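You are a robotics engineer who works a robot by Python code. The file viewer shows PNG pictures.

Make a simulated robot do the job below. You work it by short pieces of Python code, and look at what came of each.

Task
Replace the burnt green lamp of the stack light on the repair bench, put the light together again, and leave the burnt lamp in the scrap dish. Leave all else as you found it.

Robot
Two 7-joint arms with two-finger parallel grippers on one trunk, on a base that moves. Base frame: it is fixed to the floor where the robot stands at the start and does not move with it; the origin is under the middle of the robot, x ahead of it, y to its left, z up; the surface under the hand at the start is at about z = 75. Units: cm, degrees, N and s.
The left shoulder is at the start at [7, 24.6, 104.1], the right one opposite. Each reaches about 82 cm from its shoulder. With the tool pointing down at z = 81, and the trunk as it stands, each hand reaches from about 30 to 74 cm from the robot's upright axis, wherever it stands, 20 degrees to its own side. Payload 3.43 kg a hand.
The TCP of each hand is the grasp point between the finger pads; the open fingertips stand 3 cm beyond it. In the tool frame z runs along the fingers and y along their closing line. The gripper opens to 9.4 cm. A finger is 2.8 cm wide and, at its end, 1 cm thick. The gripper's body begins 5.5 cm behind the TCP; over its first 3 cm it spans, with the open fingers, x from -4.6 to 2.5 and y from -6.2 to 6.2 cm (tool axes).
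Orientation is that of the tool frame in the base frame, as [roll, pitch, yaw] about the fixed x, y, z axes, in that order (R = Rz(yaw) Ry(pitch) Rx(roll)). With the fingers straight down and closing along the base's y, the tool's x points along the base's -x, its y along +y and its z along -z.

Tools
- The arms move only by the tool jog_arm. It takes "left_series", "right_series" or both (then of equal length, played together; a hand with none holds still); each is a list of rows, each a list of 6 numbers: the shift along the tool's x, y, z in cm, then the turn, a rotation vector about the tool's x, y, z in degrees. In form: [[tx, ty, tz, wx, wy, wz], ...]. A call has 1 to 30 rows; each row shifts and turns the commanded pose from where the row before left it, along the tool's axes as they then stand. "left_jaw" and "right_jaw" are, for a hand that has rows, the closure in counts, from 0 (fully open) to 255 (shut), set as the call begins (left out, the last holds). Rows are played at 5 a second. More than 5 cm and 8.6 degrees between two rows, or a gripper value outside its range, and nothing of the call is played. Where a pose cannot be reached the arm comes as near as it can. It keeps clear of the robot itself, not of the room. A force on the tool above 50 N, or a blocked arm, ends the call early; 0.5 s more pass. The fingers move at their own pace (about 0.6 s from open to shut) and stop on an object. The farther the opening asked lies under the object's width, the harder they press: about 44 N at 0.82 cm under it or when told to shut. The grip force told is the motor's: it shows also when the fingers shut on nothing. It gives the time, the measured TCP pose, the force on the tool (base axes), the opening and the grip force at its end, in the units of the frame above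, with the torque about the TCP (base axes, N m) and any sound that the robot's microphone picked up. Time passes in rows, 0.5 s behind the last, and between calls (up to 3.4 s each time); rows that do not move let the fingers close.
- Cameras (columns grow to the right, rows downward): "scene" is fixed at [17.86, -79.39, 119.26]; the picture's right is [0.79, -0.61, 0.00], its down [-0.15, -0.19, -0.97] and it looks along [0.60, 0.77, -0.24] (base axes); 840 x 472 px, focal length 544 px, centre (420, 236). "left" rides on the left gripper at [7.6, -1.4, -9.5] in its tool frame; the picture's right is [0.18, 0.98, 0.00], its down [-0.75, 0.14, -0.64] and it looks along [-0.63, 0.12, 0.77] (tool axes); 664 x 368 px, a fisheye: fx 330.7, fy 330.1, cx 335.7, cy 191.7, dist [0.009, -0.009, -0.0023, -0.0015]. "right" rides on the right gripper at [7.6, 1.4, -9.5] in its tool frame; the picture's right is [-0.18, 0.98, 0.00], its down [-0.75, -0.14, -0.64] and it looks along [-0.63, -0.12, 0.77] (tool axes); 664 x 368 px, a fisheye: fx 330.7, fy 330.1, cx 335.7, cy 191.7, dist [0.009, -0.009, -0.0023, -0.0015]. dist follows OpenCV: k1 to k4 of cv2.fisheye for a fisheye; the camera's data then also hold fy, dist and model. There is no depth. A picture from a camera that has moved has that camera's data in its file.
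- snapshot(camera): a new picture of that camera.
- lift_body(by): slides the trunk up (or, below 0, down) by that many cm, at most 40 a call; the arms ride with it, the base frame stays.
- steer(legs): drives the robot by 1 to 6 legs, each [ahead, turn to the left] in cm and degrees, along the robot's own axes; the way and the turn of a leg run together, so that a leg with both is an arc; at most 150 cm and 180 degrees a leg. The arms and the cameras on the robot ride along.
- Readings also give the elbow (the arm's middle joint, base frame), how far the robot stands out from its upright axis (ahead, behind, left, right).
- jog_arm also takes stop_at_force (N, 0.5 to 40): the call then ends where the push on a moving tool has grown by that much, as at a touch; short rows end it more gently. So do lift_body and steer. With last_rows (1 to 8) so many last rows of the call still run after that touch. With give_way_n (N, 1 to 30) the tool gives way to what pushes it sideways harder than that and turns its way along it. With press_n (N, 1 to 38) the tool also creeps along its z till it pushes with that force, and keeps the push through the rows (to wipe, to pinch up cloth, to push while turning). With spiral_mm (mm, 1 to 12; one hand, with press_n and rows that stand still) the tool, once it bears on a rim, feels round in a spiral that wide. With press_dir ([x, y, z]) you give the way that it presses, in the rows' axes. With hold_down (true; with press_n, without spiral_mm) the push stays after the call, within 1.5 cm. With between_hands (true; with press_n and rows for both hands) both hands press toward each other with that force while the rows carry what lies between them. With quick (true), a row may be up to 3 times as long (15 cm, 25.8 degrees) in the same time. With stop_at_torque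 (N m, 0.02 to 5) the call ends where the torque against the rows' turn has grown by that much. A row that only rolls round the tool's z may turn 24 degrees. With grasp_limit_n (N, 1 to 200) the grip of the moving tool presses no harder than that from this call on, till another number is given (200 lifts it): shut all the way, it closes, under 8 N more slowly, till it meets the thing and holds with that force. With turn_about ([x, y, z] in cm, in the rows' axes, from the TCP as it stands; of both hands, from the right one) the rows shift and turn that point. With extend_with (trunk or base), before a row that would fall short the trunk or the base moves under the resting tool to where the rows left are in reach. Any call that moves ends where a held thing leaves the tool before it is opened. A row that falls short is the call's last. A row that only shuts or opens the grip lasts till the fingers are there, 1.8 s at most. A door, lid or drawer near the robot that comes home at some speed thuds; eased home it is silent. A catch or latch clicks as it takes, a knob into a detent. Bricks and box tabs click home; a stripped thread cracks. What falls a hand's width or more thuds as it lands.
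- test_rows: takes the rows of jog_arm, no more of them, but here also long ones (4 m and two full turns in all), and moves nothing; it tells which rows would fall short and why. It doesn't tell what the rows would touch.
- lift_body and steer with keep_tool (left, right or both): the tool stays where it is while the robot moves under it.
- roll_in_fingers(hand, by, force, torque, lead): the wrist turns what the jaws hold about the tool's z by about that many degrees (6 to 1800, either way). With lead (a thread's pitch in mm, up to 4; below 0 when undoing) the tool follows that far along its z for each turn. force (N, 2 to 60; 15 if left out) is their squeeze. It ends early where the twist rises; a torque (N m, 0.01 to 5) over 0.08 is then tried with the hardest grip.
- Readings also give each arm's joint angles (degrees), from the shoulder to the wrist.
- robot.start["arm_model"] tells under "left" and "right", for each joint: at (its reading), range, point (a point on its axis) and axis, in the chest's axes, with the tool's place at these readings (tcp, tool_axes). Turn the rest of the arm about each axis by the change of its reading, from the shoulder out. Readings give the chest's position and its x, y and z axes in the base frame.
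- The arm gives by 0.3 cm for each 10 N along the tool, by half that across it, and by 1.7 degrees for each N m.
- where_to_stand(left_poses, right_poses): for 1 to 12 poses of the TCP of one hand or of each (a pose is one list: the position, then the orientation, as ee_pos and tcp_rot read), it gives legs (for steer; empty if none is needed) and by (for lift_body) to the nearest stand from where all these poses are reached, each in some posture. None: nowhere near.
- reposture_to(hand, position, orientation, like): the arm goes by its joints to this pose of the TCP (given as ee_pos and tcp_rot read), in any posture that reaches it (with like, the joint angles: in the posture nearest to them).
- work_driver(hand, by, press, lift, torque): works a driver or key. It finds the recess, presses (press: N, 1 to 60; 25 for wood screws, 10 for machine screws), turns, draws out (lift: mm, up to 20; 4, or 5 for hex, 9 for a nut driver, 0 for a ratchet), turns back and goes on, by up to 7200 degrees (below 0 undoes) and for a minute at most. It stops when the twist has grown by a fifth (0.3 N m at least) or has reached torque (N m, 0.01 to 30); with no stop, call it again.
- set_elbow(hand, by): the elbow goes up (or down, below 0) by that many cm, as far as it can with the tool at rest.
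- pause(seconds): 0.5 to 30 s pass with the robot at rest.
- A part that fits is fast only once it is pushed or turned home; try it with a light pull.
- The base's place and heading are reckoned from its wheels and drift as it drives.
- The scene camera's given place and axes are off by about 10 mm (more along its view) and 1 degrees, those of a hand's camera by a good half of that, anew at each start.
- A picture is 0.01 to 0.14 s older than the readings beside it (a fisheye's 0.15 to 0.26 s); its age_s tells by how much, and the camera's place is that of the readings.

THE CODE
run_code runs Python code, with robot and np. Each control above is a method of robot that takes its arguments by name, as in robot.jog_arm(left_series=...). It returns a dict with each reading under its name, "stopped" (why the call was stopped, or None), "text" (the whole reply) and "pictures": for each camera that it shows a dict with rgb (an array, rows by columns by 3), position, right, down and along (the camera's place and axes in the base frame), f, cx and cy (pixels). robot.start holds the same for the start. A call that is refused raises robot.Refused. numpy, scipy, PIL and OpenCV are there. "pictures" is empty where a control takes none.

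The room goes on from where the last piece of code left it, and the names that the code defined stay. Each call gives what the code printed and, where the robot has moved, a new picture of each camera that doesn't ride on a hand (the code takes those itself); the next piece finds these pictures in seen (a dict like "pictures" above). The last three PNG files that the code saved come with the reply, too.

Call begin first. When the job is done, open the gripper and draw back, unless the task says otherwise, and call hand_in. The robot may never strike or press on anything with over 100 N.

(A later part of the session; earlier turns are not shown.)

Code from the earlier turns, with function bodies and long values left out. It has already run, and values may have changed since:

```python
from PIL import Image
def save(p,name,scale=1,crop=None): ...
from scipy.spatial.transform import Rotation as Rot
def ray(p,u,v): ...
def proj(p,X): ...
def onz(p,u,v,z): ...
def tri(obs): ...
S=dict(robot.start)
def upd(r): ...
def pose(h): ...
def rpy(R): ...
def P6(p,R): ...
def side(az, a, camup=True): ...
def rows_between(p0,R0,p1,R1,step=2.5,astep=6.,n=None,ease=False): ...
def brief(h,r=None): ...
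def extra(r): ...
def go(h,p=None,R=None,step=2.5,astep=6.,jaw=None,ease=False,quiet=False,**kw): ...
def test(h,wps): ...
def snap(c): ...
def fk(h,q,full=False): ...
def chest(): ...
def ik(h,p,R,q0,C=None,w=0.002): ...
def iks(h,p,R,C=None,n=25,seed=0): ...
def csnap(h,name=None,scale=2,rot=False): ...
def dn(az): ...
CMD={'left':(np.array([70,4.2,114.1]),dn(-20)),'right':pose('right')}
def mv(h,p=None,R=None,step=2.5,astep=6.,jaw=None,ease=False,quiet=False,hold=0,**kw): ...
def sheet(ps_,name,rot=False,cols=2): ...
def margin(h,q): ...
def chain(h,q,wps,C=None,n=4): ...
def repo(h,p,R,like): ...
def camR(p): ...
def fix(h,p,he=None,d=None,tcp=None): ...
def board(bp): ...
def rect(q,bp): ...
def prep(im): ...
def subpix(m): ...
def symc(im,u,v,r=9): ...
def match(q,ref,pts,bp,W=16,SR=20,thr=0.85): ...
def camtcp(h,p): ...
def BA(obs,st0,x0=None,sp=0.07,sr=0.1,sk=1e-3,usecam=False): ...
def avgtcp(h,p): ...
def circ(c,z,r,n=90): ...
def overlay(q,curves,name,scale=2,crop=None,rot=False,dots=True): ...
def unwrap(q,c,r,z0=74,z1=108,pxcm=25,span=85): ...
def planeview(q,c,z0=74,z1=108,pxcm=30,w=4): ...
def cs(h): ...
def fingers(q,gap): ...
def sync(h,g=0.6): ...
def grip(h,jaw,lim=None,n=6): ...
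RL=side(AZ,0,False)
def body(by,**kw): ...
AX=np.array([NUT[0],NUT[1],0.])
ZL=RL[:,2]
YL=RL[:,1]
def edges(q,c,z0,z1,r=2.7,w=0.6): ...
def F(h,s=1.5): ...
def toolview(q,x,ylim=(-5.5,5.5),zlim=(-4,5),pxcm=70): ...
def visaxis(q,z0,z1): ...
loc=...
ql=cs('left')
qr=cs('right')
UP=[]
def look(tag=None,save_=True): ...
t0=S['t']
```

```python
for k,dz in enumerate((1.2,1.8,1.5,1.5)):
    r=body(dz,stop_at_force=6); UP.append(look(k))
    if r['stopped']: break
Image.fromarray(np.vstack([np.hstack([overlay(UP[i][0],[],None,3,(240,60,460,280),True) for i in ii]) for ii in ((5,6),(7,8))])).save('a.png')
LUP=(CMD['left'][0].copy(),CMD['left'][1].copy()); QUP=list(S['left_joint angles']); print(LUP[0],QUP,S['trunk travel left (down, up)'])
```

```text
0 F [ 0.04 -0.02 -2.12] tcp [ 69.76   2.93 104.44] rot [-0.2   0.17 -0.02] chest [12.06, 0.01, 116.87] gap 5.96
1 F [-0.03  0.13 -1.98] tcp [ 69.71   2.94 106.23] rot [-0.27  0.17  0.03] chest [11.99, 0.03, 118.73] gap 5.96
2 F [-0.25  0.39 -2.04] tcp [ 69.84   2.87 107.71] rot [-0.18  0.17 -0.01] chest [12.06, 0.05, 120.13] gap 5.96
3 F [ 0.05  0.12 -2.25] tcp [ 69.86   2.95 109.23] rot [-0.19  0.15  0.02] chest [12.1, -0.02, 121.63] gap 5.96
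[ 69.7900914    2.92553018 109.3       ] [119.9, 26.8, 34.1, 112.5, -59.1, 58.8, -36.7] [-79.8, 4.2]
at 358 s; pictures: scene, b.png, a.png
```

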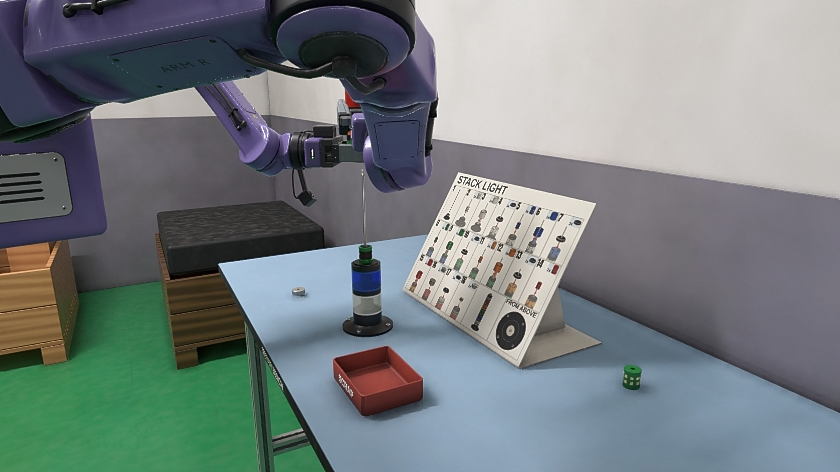

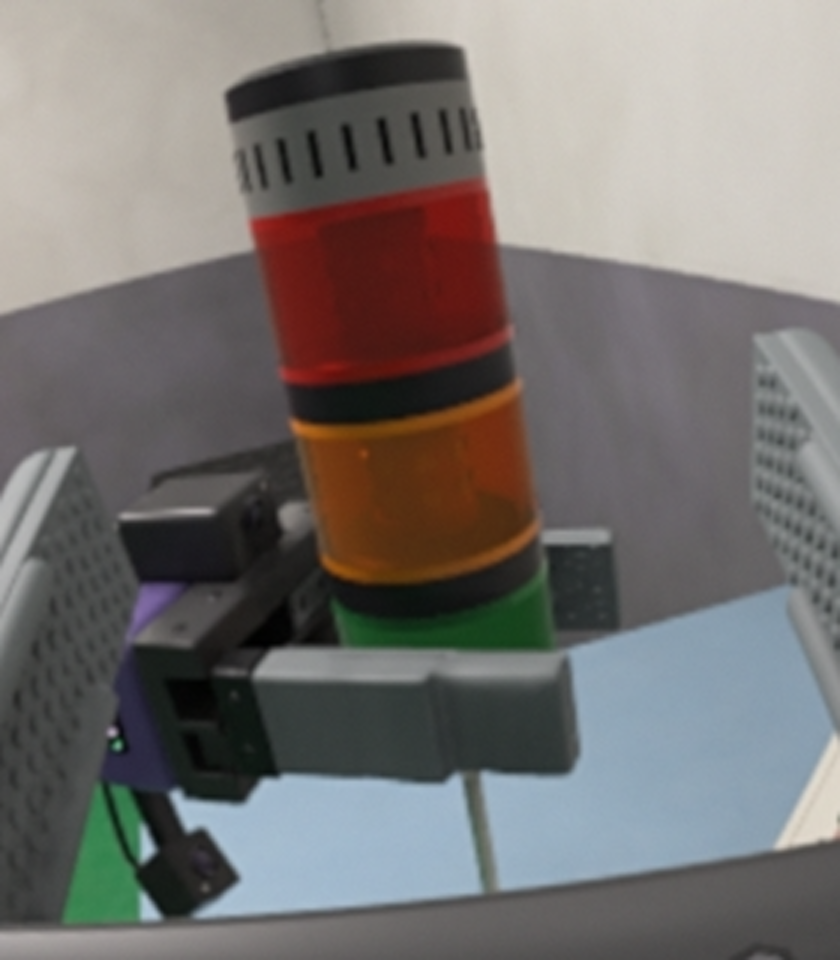

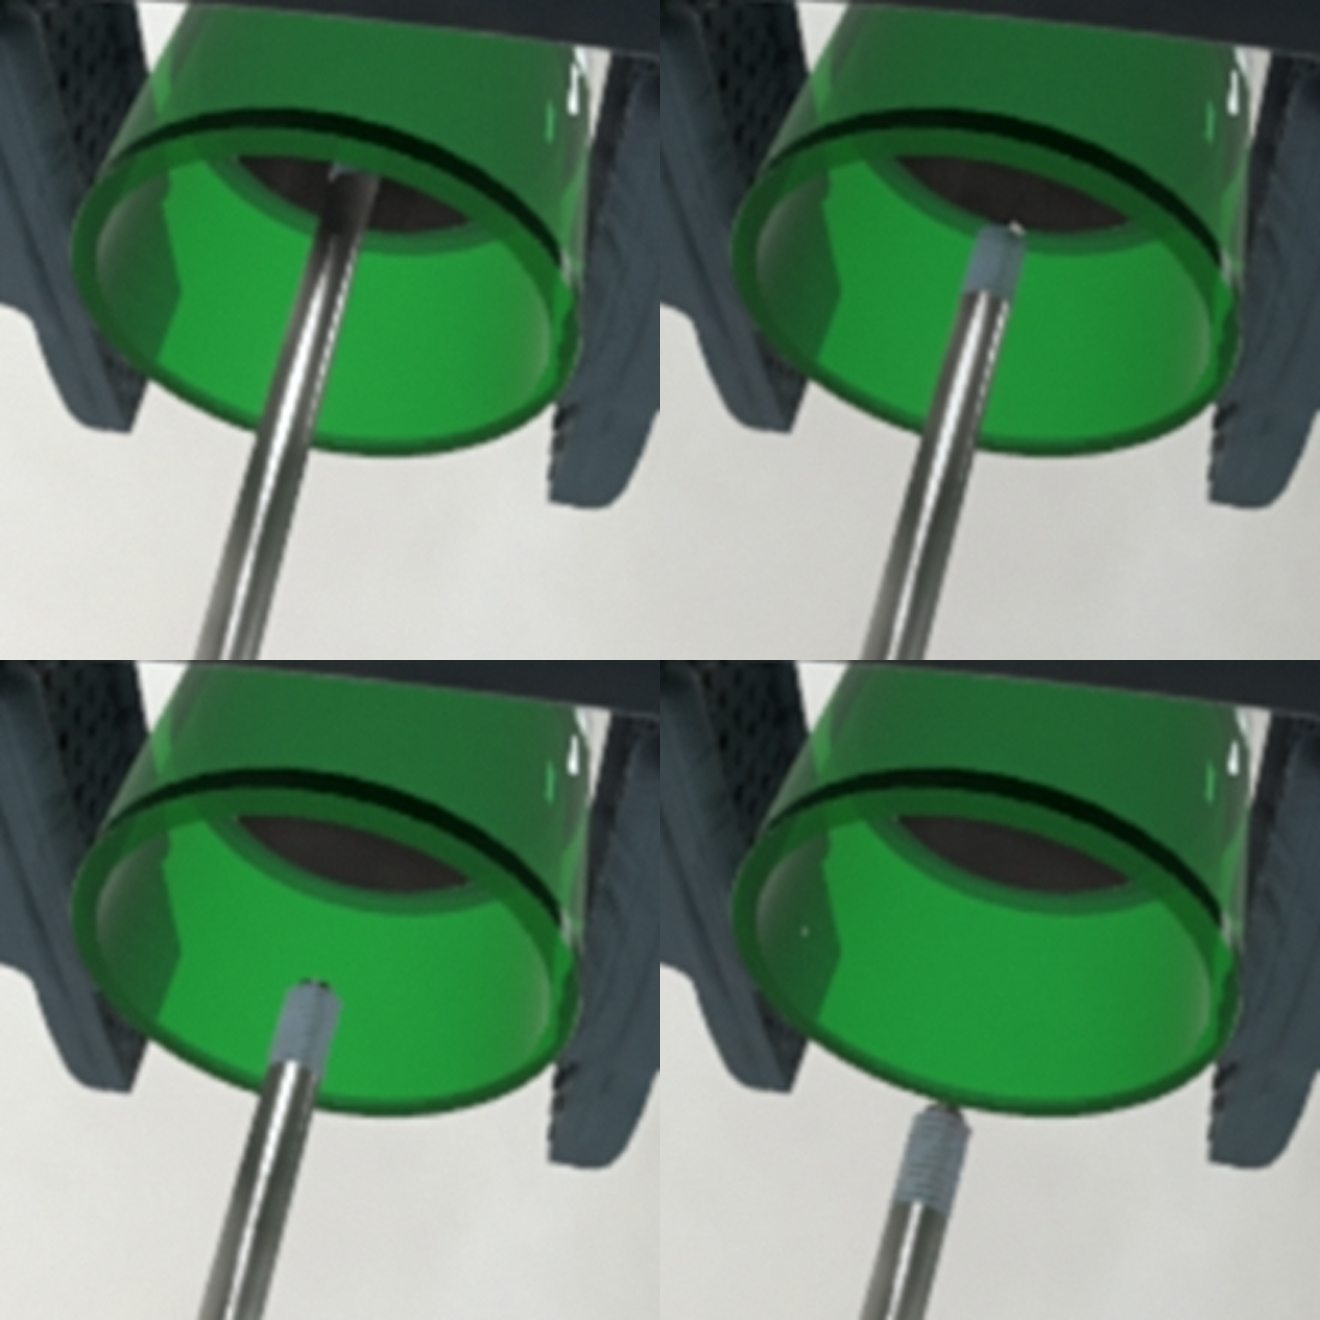

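```python
def glide(h,p,R=None,maxd=7.,n=29):
    p0,R0=CMD[h]; p=np.array(p,float); R=R0 if R is None else R
    k=int(np.ceil(np.linalg.norm(p-p0)/maxd))
    for i in range(1,k+1):
        pi=p0+(p-p0)*i/k
        rows=rows_between(CMD[h][0],CMD[h][1],pi,R,n=n,ease=True)
        r=upd(robot.jog_arm(**{h+'_series':rows})); CMD[h]=(pi,R)
        print(np.round(S[h+'_ee_pos'],2),S[h+'_contact_force'],np.round(S[h+'_joint angles']),S['chest position'][2])
        if r['stopped'] or 'out of reach' in r['text'] or 'sound' in r['text']: extra(r); return False
    return True
LASIDE=LUP[0]+[2,20,0]
test('left',[(LUP[0]+(LASIDE-LUP[0])*s,RL) for s in (0.25,0.5,0.75,1)])
glide('left',LUP[0]+(LASIDE-LUP[0])*0.3)
look();
```

```text
every row is in reach
[ 70.4    9.02 109.21] [0.3, -0.9, -2.3] [123.  35.  29. 113. -70.  56. -29.] 121.63
None F [-0.28  0.1  -2.16] tcp [ 70.46   8.91 109.17] rot [-0.28  0.24  0.01] chest [12.1, -0.01, 121.63] gap 5.96
at 367 s; pictures: scene, a.png, b.png
```

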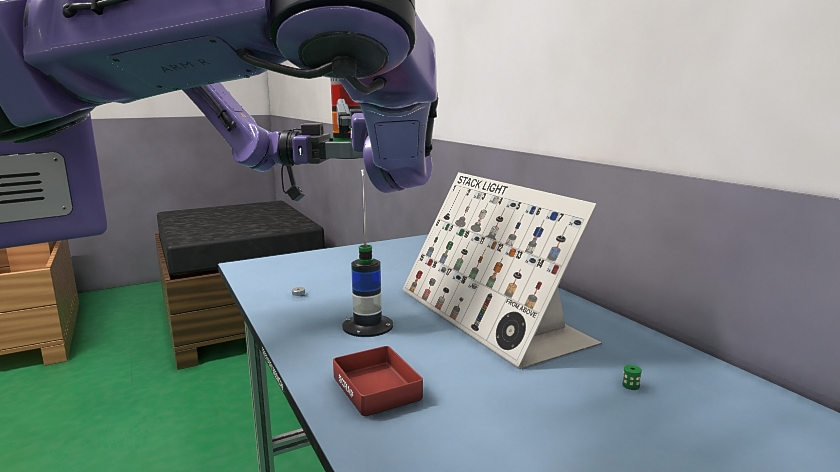

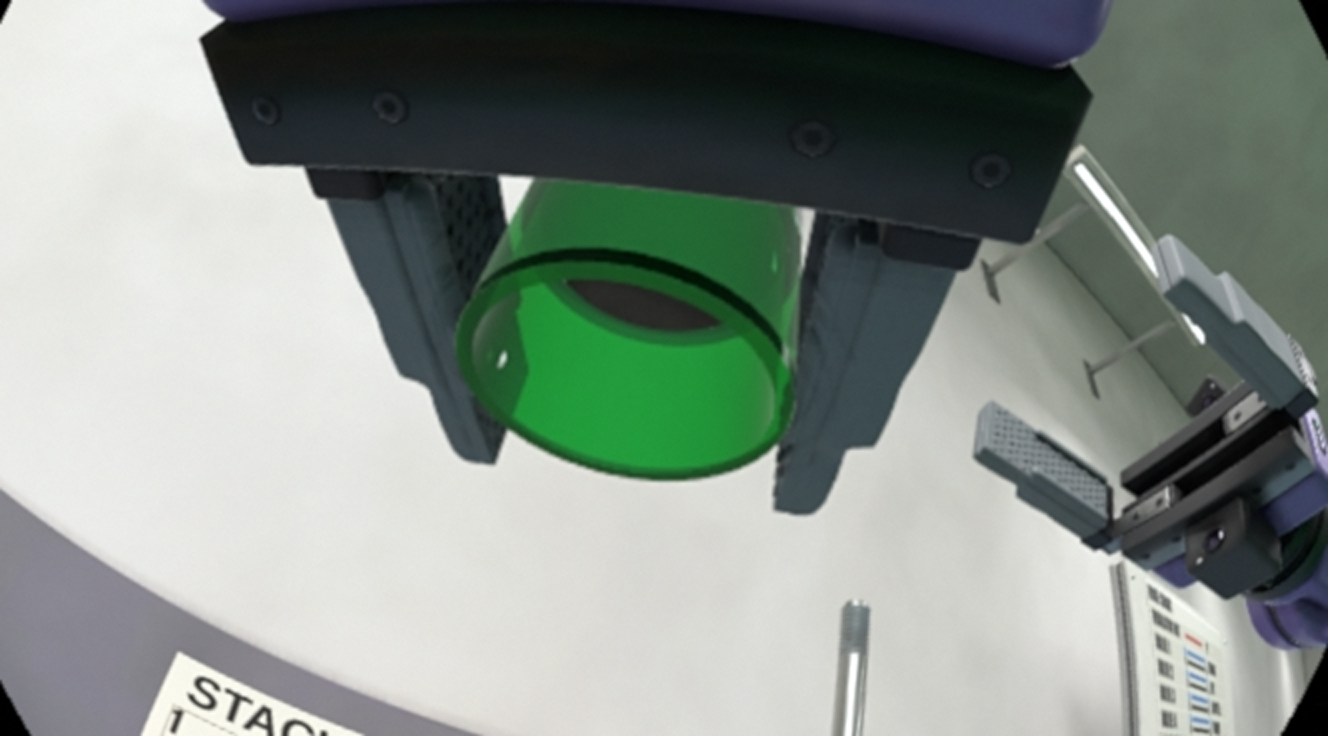

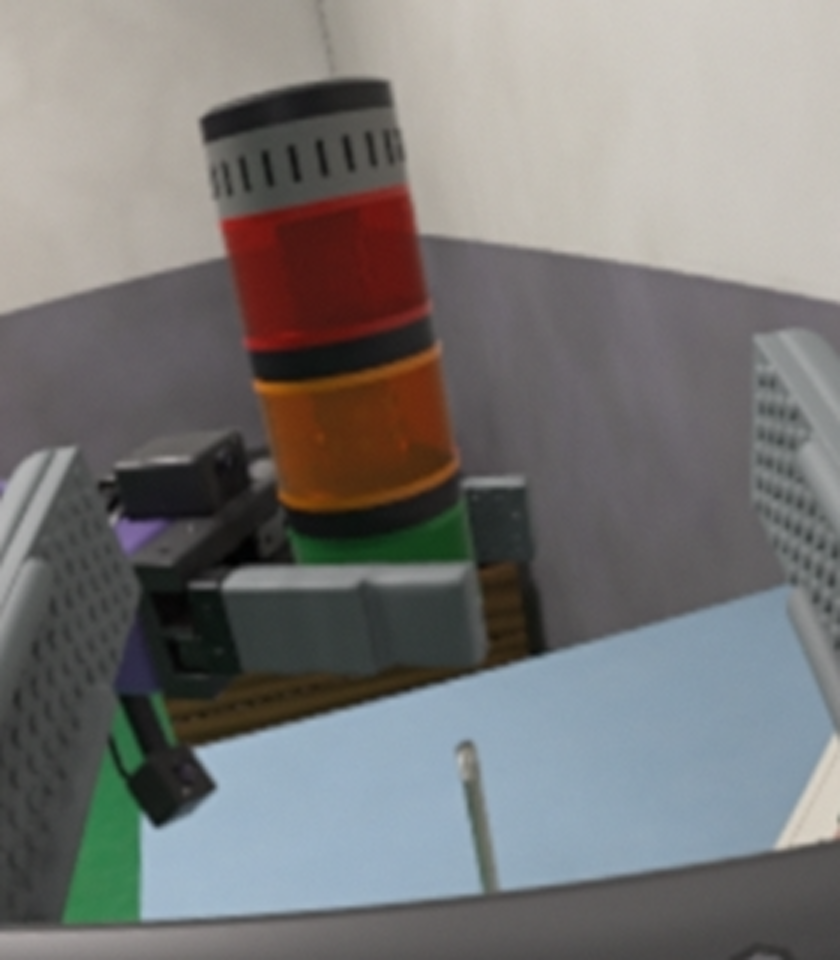

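```python
ok=glide('left',LASIDE)
if ok:
    body(-11.5,stop_at_force=10)
ql,qr=look(); overlay(qr,[],'b.png',2); brief('right'); print(S['right_joint angles'])
```

```text
[ 70.75  13.73 109.12] [-0.4, 0.1, -1.5] [125.  41.  24. 113. -79.  54. -21.] 121.63
[ 71.27  18.34 109.33] [0.6, 0.4, -1.7] [129.  46.  19. 110. -89.  53. -13.] 121.63
[ 71.64  22.94 109.27] [-0.6, -0.3, -1.8] [131.  50.  15. 107. -99.  53.  -4.] 121.62
None F [-0.05  0.07 -1.99] tcp [71.65 22.85 97.71] rot [-0.19  0.2   0.02] chest [11.88, 0.05, 110.52] gap 5.96
right pos [64.38, -8.34, 105.01] rot [0.4, -74.7, -115.4] F [-0.6, -0.3, -0.2] T [0.0, 0.02, -0.02] gap 9.4 grip 0.1 | stopped: None
[109.6, 56.4, 49.7, 114.0, 87.5, -49.6, 27.8]
at 395 s; pictures: scene, a.png, b.png
```

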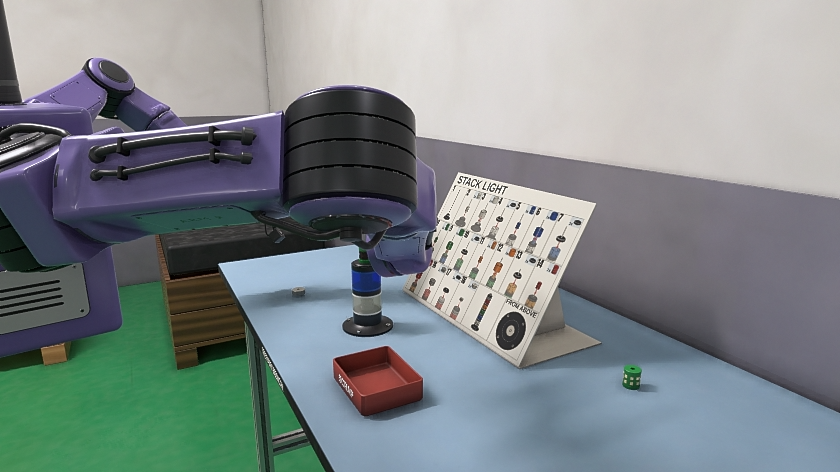

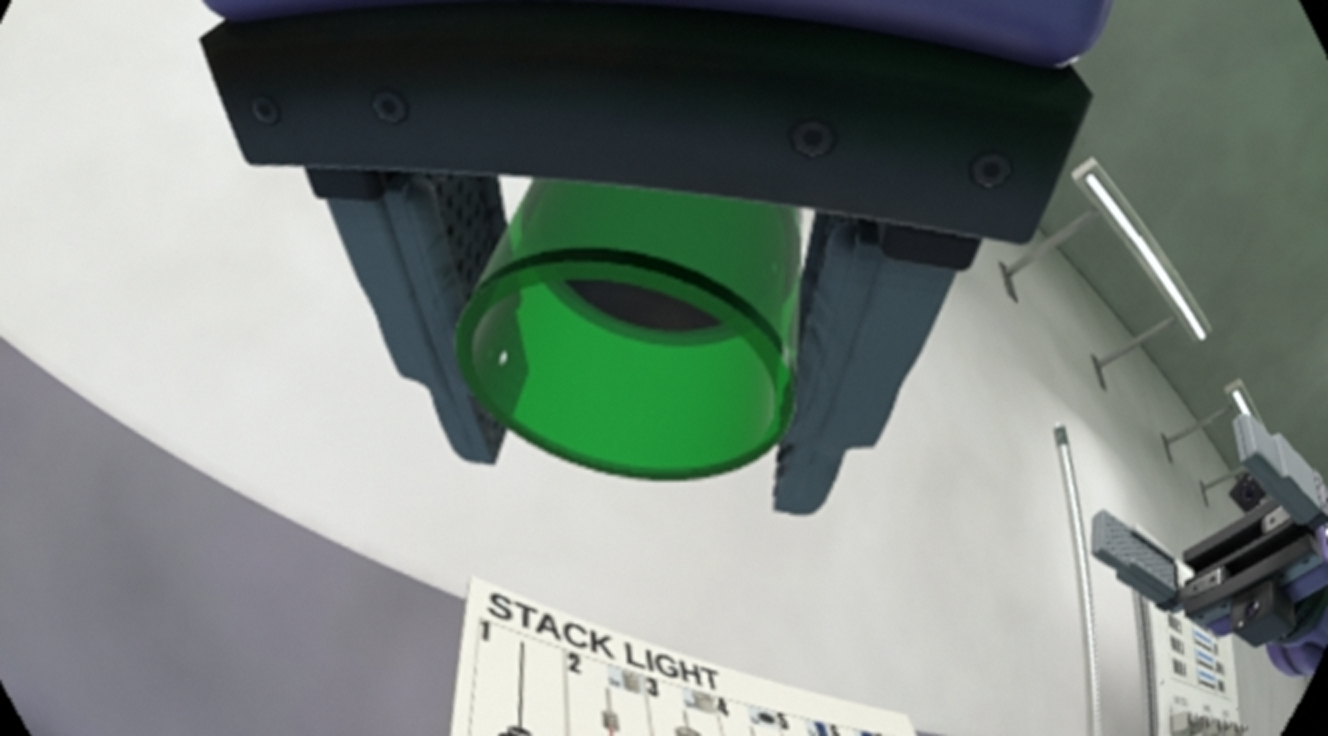

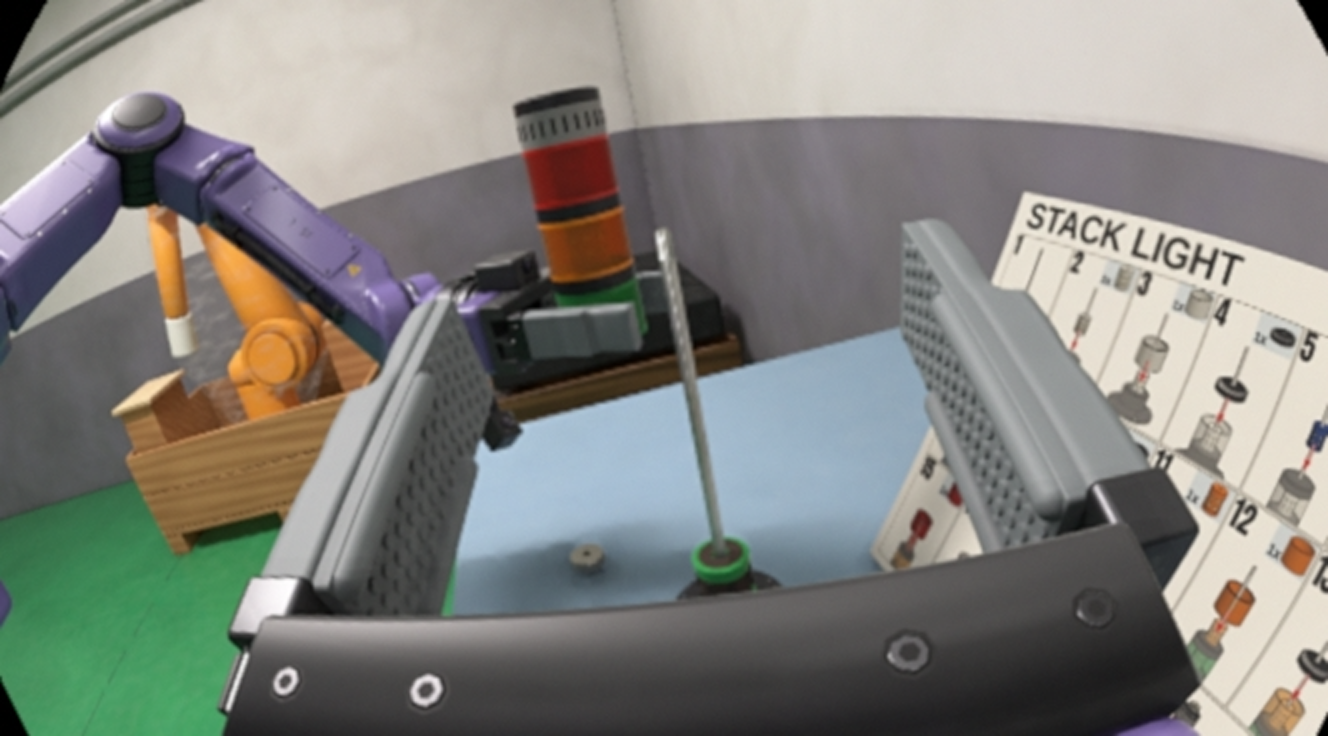

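```python
RWATCH=(CMD['right'][0].copy(),CMD['right'][1].copy()); QWATCH=list(S['right_joint angles'])
RAZ=40; RR=side(RAZ,35,True); HD=np.array([np.cos(np.radians(RAZ)),np.sin(np.radians(RAZ)),0]); YR=RR[:,1]
GB=AX-1.85*HD+[0,0,87.9+3.15]
test('right',[(GB-7*HD+[0,0,6],RR),(GB-5*HD,RR),(GB,RR),(GB+[0,0,10],RR),(GB+[0,0,20],RR)])
mv('right',GB-8*HD+[0,0,6],RR,step=1.5,astep=3)
mv('right',GB-4.5*HD+[0,0,0.5],RR,step=1,jaw=110)
qr=sync('right',0.7); ql=cs('left')
overlay(qr,[circ(AX,87.9,2.75),circ(AX,90.9,1.28,40)],'a.png',2); overlay(ql,[],'b.png',2,rot=True);
```

```text
every row is in reach
right pos [61.58, -2.58, 96.89] err [ 0.05  0.12 -0.16] [0.13 0.11 0.25] F [-0.1, 0.3, 0.5] T [-0.01, 0.0, 0.02] gap 9.4 grip 0.0 q [154, 1, 23, 128, 163, -28, 9]
right pos [64.08, -0.33, 91.36] err [-0.13  0.12 -0.19] [0.07 0.19 0.15] F [0.2, 0.6, 0.4] T [0.01, 0.02, 0.04] gap 5.39 grip 0.2 q [145, -12, 19, 119, 164, -37, 21]
sync right [-0.12  0.09 -0.09] [0.12 0.21 0.21]
at 402 s; pictures: scene, a.png, b.png
```

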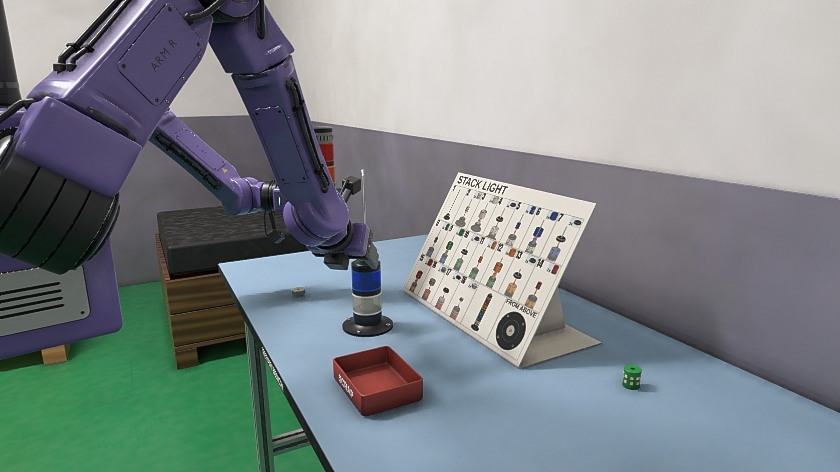

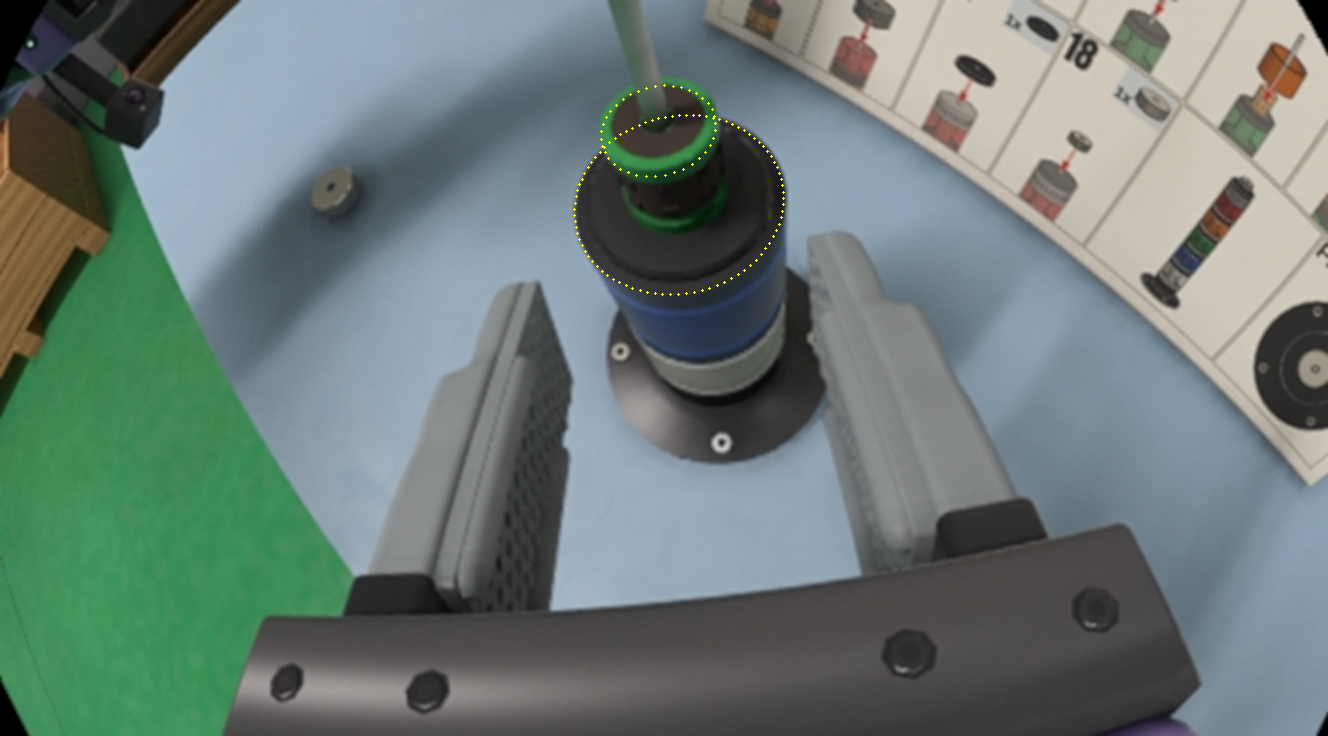

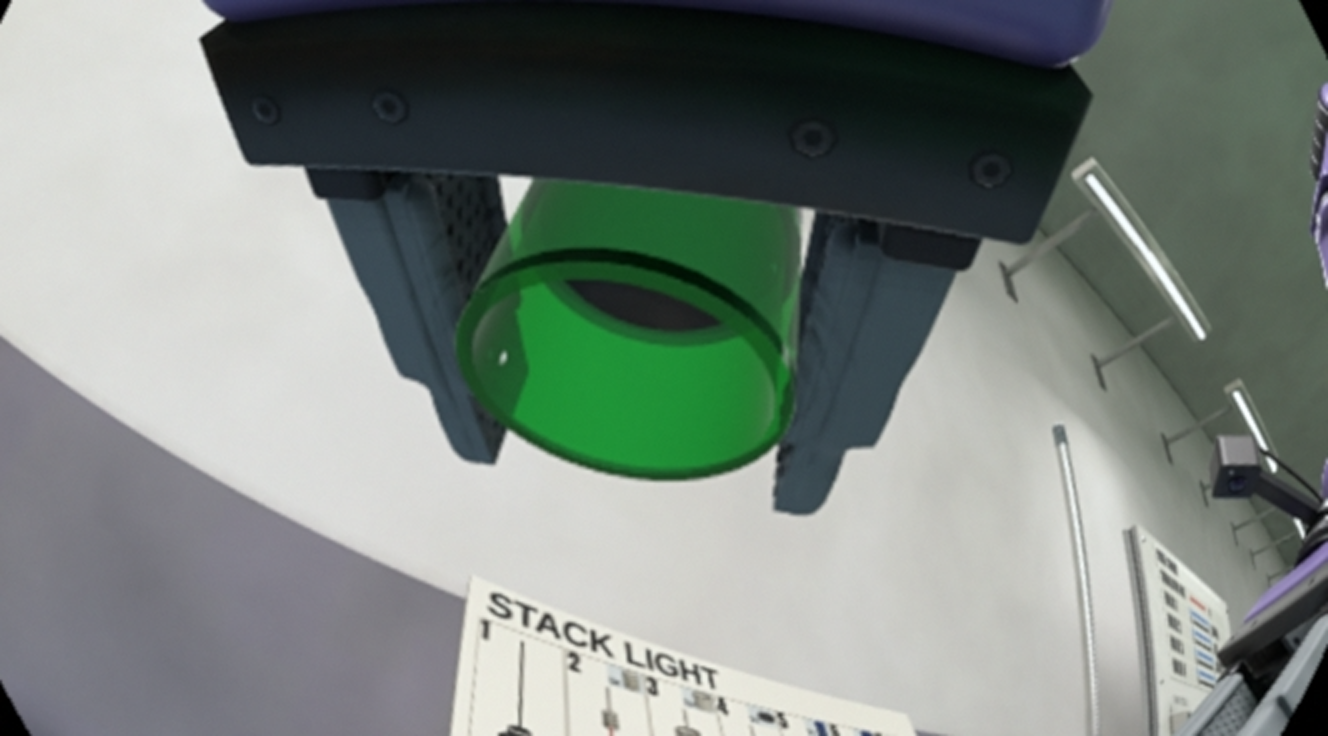

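```python
mv('right',GB-8*HD+[0,0,7],RR,step=1.5,quiet=True)
mv('right',[64,-16,108],side(30,35,True),step=2,astep=3)
mv('right',[66,-32,112],side(20,35,True),step=2,astep=3)
q,e=ik('right',[66,-32,112],side(20,35,True),np.array([110,70,70,110,30,50,50.])); print(q.round(),e)
```

```text
> right hand out of reach, approached as far as the arm can: row 8 (row 8: joint 1, 5 at its end (1 is at the shoulder); short by 1.6 cm and 1.0 degrees)
   > right joints allow a turn about the tool's z of: [180.0, -160.0]
right pos [63.63, -13.3, 105.97] err [0. 0. 0.] [0. 0. 0.] F [0.4, 0.1, -0.2] T [0.02, 0.01, -0.01] gap 5.39 grip 0.1 q [170, 22, 14, 130, 158, -6, -7]
   > right hand out of reach, approached as far as the arm can: row 1 (row 1: joint 1, 5 at its end (1 is at the shoulder); short by 1.6 cm and 1.0 degrees)
   > right joints allow a turn about the tool's z of: [180.0, -160.0]
right pos [63.79, -13.73, 106.07] err [0. 0. 0.] [0. 0. 0.] F [0.9, 0.6, 0.0] T [0.02, 0.0, 0.03] gap 5.39 grip 0.0 q [170, 23, 14, 129, 157, -5, -7]
[121.  86.  81. 119.  70.  63.   1.] 0.0017482258132469578
at 407 s; pictures: scene
```

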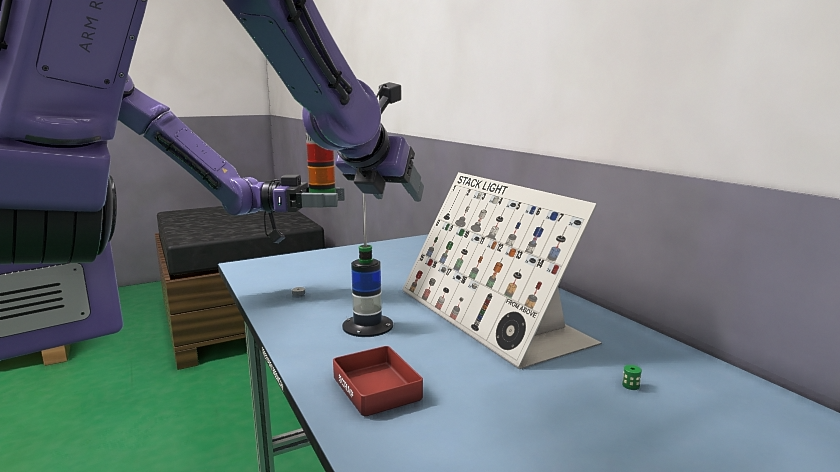

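```python
def jpath(h,q1,n=8):
    c,Rc=chest(); q0=np.array(S[h+'_joint angles'])
    for s in np.linspace(0,1,n+1):
        p,R,pts=fk(h,q0+(q1-q0)*s,True); print((Rc@p+c).round(),'wrist',(Rc@pts[5]+c).round(),'elbow',(Rc@pts[3]+c).round())
PF=np.array([70,-24,108.]); RF=side(20,35,True)
q,e=ik('right',PF,RF,np.array([125,60,55,110,45,40,50.])); print(q.round(),e); jpath('right',q)
```

```text
[134.  69.  57. 117.  63.  49.  25.] 0.0010987473294675066
[ 64. -14. 106.] wrist [ 51. -22. 117.] elbow [ 27. -35. 136.]
[ 63. -11. 105.] wrist [ 51. -21. 117.] elbow [ 28. -38. 134.]
[ 62. -10. 105.] wrist [ 52. -20. 117.] elbow [ 30. -40. 132.]
[ 62.  -9. 105.] wrist [ 53. -20. 117.] elbow [ 31. -42. 130.]
[ 63. -10. 105.] wrist [ 53. -21. 117.] elbow [ 31. -44. 128.]
[ 64. -12. 106.] wrist [ 54. -22. 118.] elbow [ 32. -46. 125.]
[ 66. -15. 107.] wrist [ 54. -24. 118.] elbow [ 31. -48. 123.]
[ 68. -19. 107.] wrist [ 55. -26. 119.] elbow [ 31. -49. 120.]
[ 70. -24. 108.] wrist [ 55. -29. 119.] elbow [ 29. -51. 118.]
at 407 s; pictures: none, as the robot has not moved
```

```python
repo('right',PF,RF,q)
r=test('right',[(GB-9*HD+[0,0,6],RR),(GB-5*HD,RR),(GB,RR),(GB+[0,0,10],RR),(GB+[0,0,20],RR)])
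if 'every row is in reach' in r['text']:
    mv('right',GB-9*HD+[0,0,6],RR,step=1.5,astep=3)
    mv('right',GB-4.5*HD+[0,0,0.5],RR,step=1,jaw=135)
    qr=sync('right',0.7)
    overlay(qr,[circ(AX,87.9,2.75),circ(AX,91.2,1.28,40),circ(AX,88.2,1.28,40),circ(AX,88.2,2.35,40)],'a.png',5,(260,10,420,170));
```

```text
right pos [70.05, -23.93, 107.99] rot [-179.4, -55.0, 19.6] F [-0.6, 0.2, 0.2] T [0.03, -0.01, 0.0] gap 5.39 grip 0.1 | stopped: None
[134.3, 68.3, 55.4, 117.2, 64.1, 48.1, 25.6] [29.37, -50.66, 118.05]
every row is in reach
right pos [60.81, -3.28, 97.14] err [0.04 0.06 0.09] [-0.17  0.12 -0.18] F [0.2, 0.8, 0.6] T [-0.01, 0.01, 0.03] gap 5.39 grip 0.0 q [115, 46, 61, 130, 30, 44, 62]
right pos [64.28, -0.24, 91.58] err [0.07 0.21 0.03] [-0.17  0.12 -0.48] F [-0.1, -0.5, -0.7] T [0.02, 0.0, 0.01] gap 4.4 grip 0.0 q [104, 37, 62, 119, 20, 42, 68]
sync right [ 0.06  0.16 -0.01] [-0.18  0.18 -0.2 ]
at 416 s; pictures: scene, a.png
```

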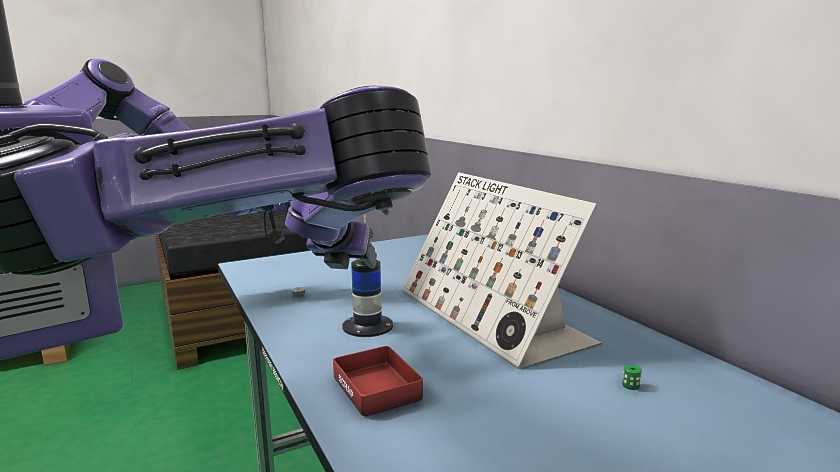

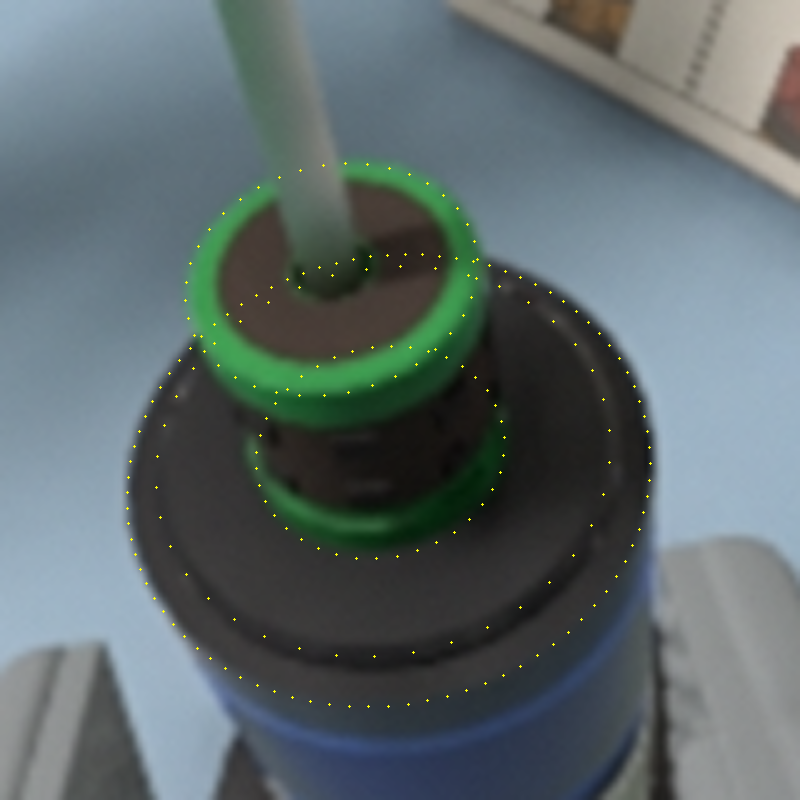

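```python
GB=AX-1.85*HD+[0,0,91.3]
mv('right',GB,RR,step=0.6,stop_at_force=4)
qr=sync('right',0.6)
mv('right',GB,RR,hold=2); qr=cs('right'); print('loc',(AX-qr['tcp'][0])@YR,(AX-qr['tcp'][0])@HD,qr['tcp'][0])
overlay(qr,[circ(AX,87.9,2.75),circ(AX,91.2,1.3,40)],'a.png',4,(240,60,460,260));
```

```text
right pos [67.74, 2.37, 91.29] err [ 0.08 -0.07 -0.01] [0.2  0.03 0.25] F [0.1, 1.3, 1.2] T [0.07, 0.02, -0.02] gap 4.4 grip 0.1 q [102, 30, 64, 109, 24, 38, 67]
sync right [ 0.01 -0.14 -0.04] [ 0.29 -0.03  0.29]
right pos [67.73, 2.37, 91.29] err [ 0.07 -0.07 -0.01] [ 0.26 -0.04  0.35] F [0.0, -0.5, 0.7] T [0.06, -0.02, -0.04] gap 4.4 grip 0.0 q [102, 30, 64, 109, 24, 38, 67]
loc -0.11159804572922301 1.9313639765896227 [67.67069063  2.30272235 91.25728231]
at 420 s; pictures: scene, a.png
```

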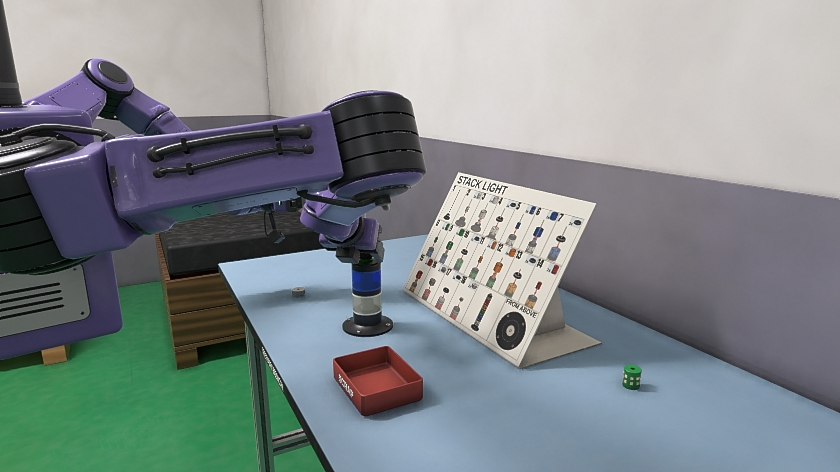

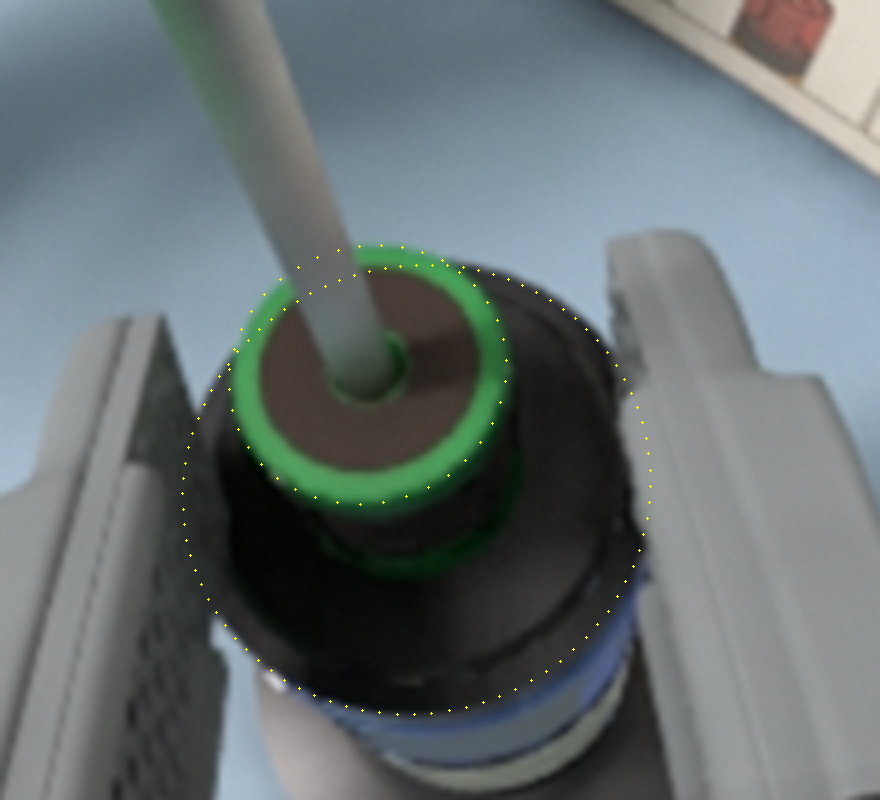

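```python
print(F('right',2),S['right_torque'])
mv('right',GB-0.1*YR+[0,0,0.1],RR,hold=2); qr=cs('right'); print('loc',(AX-qr['tcp'][0])@YR,(AX-qr['tcp'][0])@HD,qr['tcp'][0]); print(F('right',2),S['right_torque'])
grip('right',255,7,16); f=F('right',2); print(f,f@YR,f@HD)
grip('right',255,18,6); f=F('right',2); print(f,f@YR,f@HD)
qr=cs('right'); BREF=qr; print('loc',(AX-qr['tcp'][0])@YR,(AX-qr['tcp'][0])@HD,qr['tcp'][0])
overlay(qr,[circ(AX,91.2,1.3,40)],'a.png',4,(240,60,460,260));
```

```text
[ 0.06 -0.18  1.33] [0.01, 0.03, 0.03]
right pos [67.73, 2.53, 91.27] err [ 0.13  0.01 -0.13] [ 0.22 -0.08  0.26] F [0.2, 0.2, 0.0] T [0.01, 0.03, 0.0] gap 4.4 grip 0.0 q [102, 30, 64, 109, 24, 38, 67]
loc 0.015356626733402426 1.806744661130032 [67.68454968  2.48007903 91.2956616 ]
[-0.13  0.04  0.08] [-0.04, -0.01, -0.03]
   > right joints allow a turn about the tool's z of: [190.0, -200.0]
right pos [67.7, 2.57, 91.32] rot [-179.8, -55.1, 39.7] F [-0.2, 0.3, 0.9] T [-0.02, 0.0, -0.02] gap 2.54 grip 8.9 | stopped: None
[-0.09 -0.17  0.8 ] 0.07237667045843776 -0.17821789352741968
   > right joints allow a turn about the tool's z of: [190.0, -200.0]
right pos [67.72, 2.58, 91.32] rot [-179.9, -55.1, 39.7] F [-0.2, -0.7, 0.0] T [-0.01, -0.05, 0.01] gap 2.52 grip 16.5 | stopped: None
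[-0.23 -0.11  0.94] -0.06357626148481645 -0.24689685898288427
loc 0.10144555836285393 1.8028170873432932 [67.63222148  2.54855157 91.36643335]
at 436 s; pictures: scene, a.png
```

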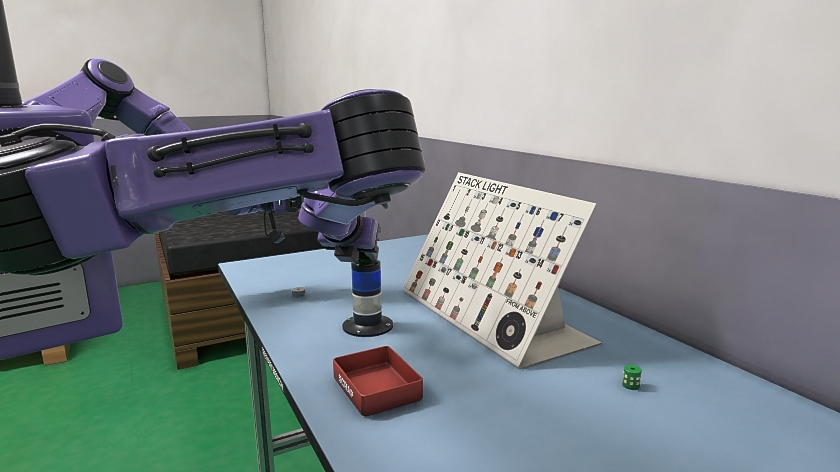

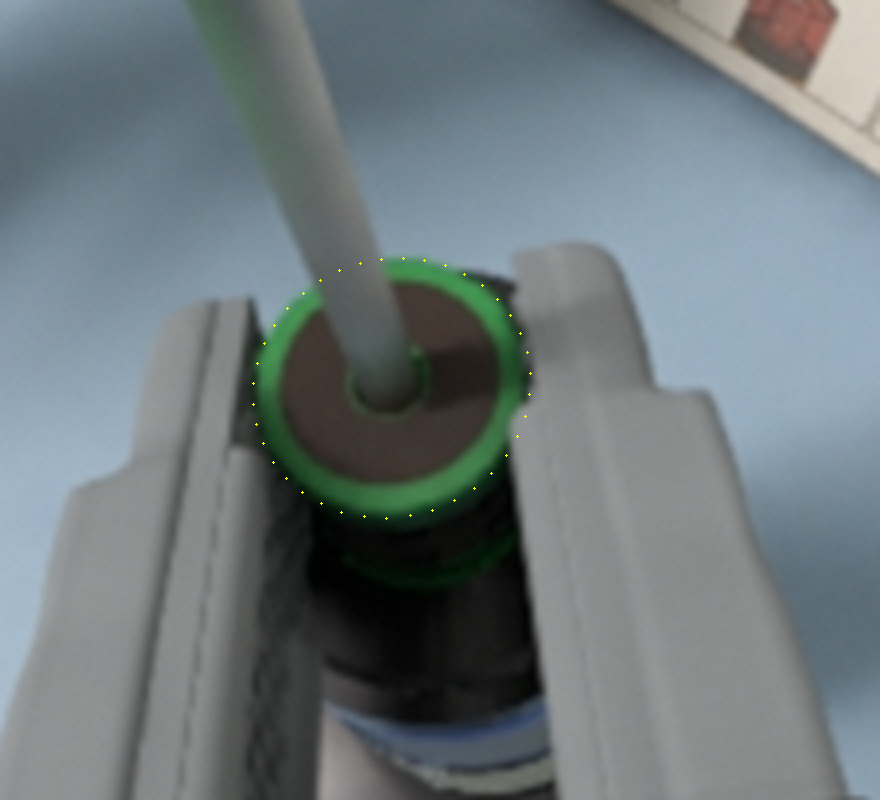

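```python
PB=CMD['right'][0].copy(); BUP=[]
for dz in (3,8,13,16.5,19.5):
    r=mv('right',PB+[0,0,dz],RR,step=0.35,stop_at_force=8)
    qr=cs('right'); BUP.append(qr); print('   ',S['right_mean force'],(qr['tcp'][0]-PB).round(2))
    if r['bad']: break
Image.fromarray(np.hstack([overlay(q,[],None,3,(260,60,440,260)) for q in BUP[-3:]])).save('a.png')
```

```text
right pos [67.67, 2.59, 94.27] err [ 0.07  0.07 -0.13] [ 0.15 -0.   -0.14] F [0.0, -1.1, 0.0] T [-0.01, 0.0, 0.0] gap 2.52 grip 16.1 q [107, 30, 64, 110, 31, 39, 65]
    [-0.32, -0.76, -0.28] [0.04 0.01 2.95]
right pos [67.69, 2.55, 99.22] err [ 0.09  0.03 -0.18] [ 0.15 -0.   -0.24] F [0.4, 0.1, -0.1] T [-0.03, 0.01, -0.01] gap 2.52 grip 16.2 q [114, 31, 64, 111, 42, 39, 59]
    [0.08, -0.09, 0.29] [0.01 0.01 7.86]
right pos [67.59, 2.61, 104.34] err [-0.01  0.09 -0.06] [ 0.11 -0.04 -0.22] F [-0.7, -0.3, -0.3] T [-0.04, 0.0, -0.01] gap 2.52 grip 16.5 q [121, 31, 66, 110, 54, 39, 52]
    [-0.26, 0.32, -0.22] [ 0.02  0.07 12.89]
right pos [67.55, 2.64, 107.68] err [-0.05  0.12 -0.22] [ 0.15 -0.   -0.14] F [0.9, 0.0, -0.7] T [0.02, 0.0, -0.01] gap 2.52 grip 16.4 q [124, 31, 67, 109, 62, 41, 45]
    [-0.06, -0.15, 0.14] [-0.01  0.09 16.37]
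right pos [67.6, 2.64, 110.78] err [ 0.    0.12 -0.12] [ 0.15 -0.   -0.14] F [0.2, 0.2, -0.7] T [0.02, 0.02, 0.01] gap 2.52 grip 16.1 q [127, 31, 69, 107, 69, 43, 40]
    [0.18, 0.05, -0.16] [ 0.06  0.16 19.41]
at 452 s; pictures: scene, a.png
```

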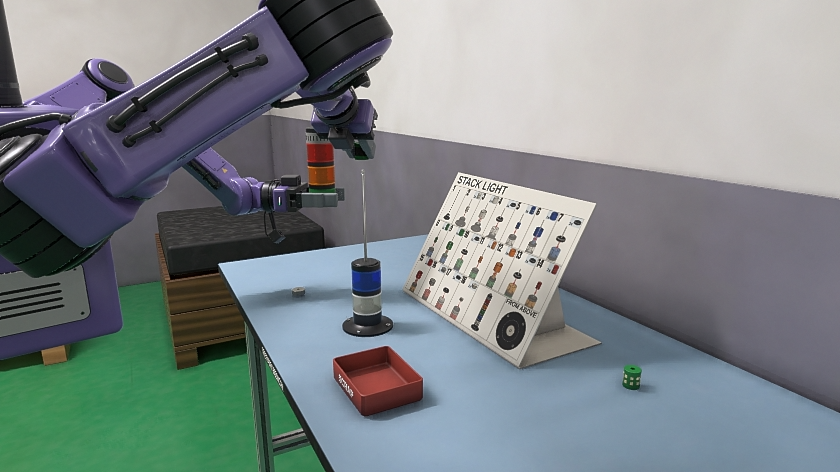

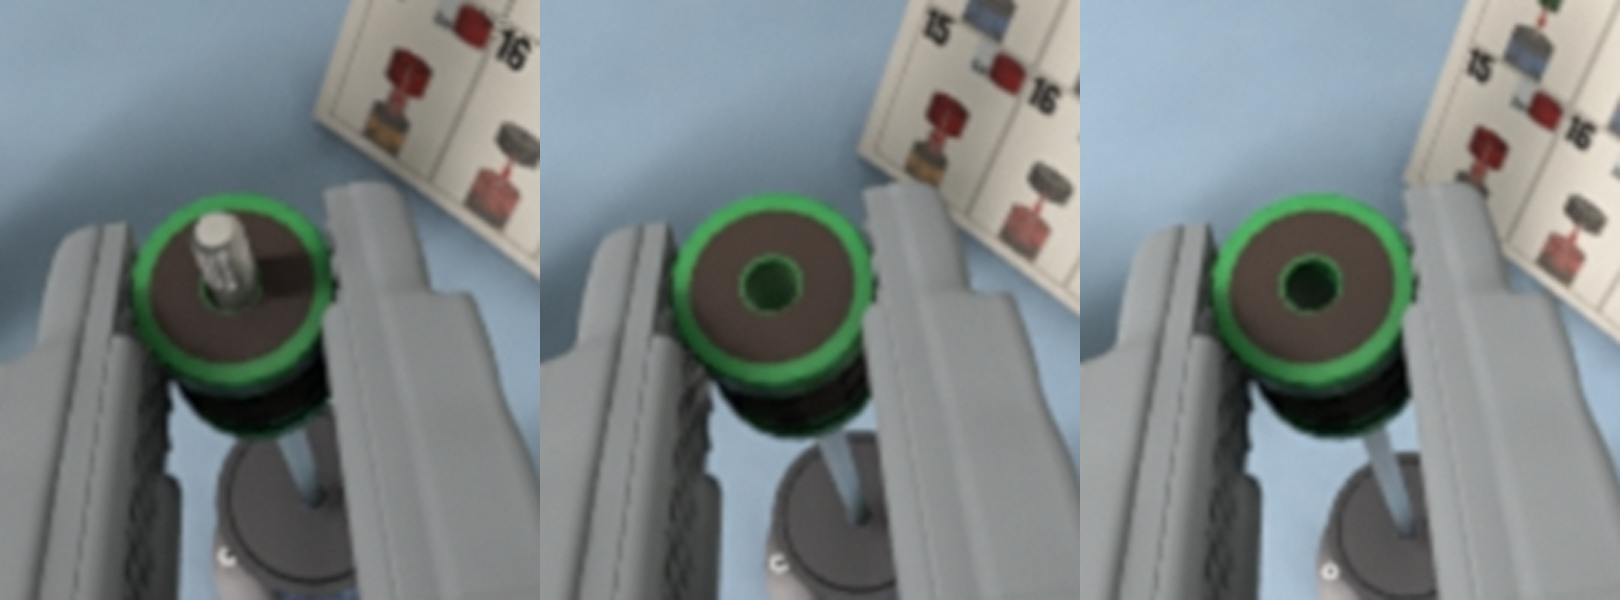

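```python
qsn=fix('scene',snap('scene'))
for uv in [(333,357),(387,346),(423.5,378),(362,395)]: print('dish',onz(qsn,*uv,78.6).round(1))
mv('right',[63,-8,111],RR,step=1.5,quiet=True)
r=test('right',[([60,-17,98],side(30,40,True)),([59,-16,88],side(30,50,True)),([59,-16,79],side(30,50,True))])
mv('right',[60,-17,98],side(30,40,True),step=1.5,astep=3)
qd=cs('right'); overlay(qd,[],'a.png',2);
```

```text
dish [ 54.1 -10.1  78.6]
dish [ 63.  -12.2  78.6]
dish [ 61.4 -24.2  78.6]
dish [ 51.8 -22.5  78.6]
every row is in reach
right pos [60.07, -16.98, 97.89] err [ 0.07  0.02 -0.11] [ 0.06  0.03 -0.22] F [0.9, 0.2, -0.1] T [-0.02, -0.01, -0.01] gap 2.42 grip 16.8 q [128, 73, 50, 137, 46, 47, 38]
at 458 s; pictures: scene, a.png
```

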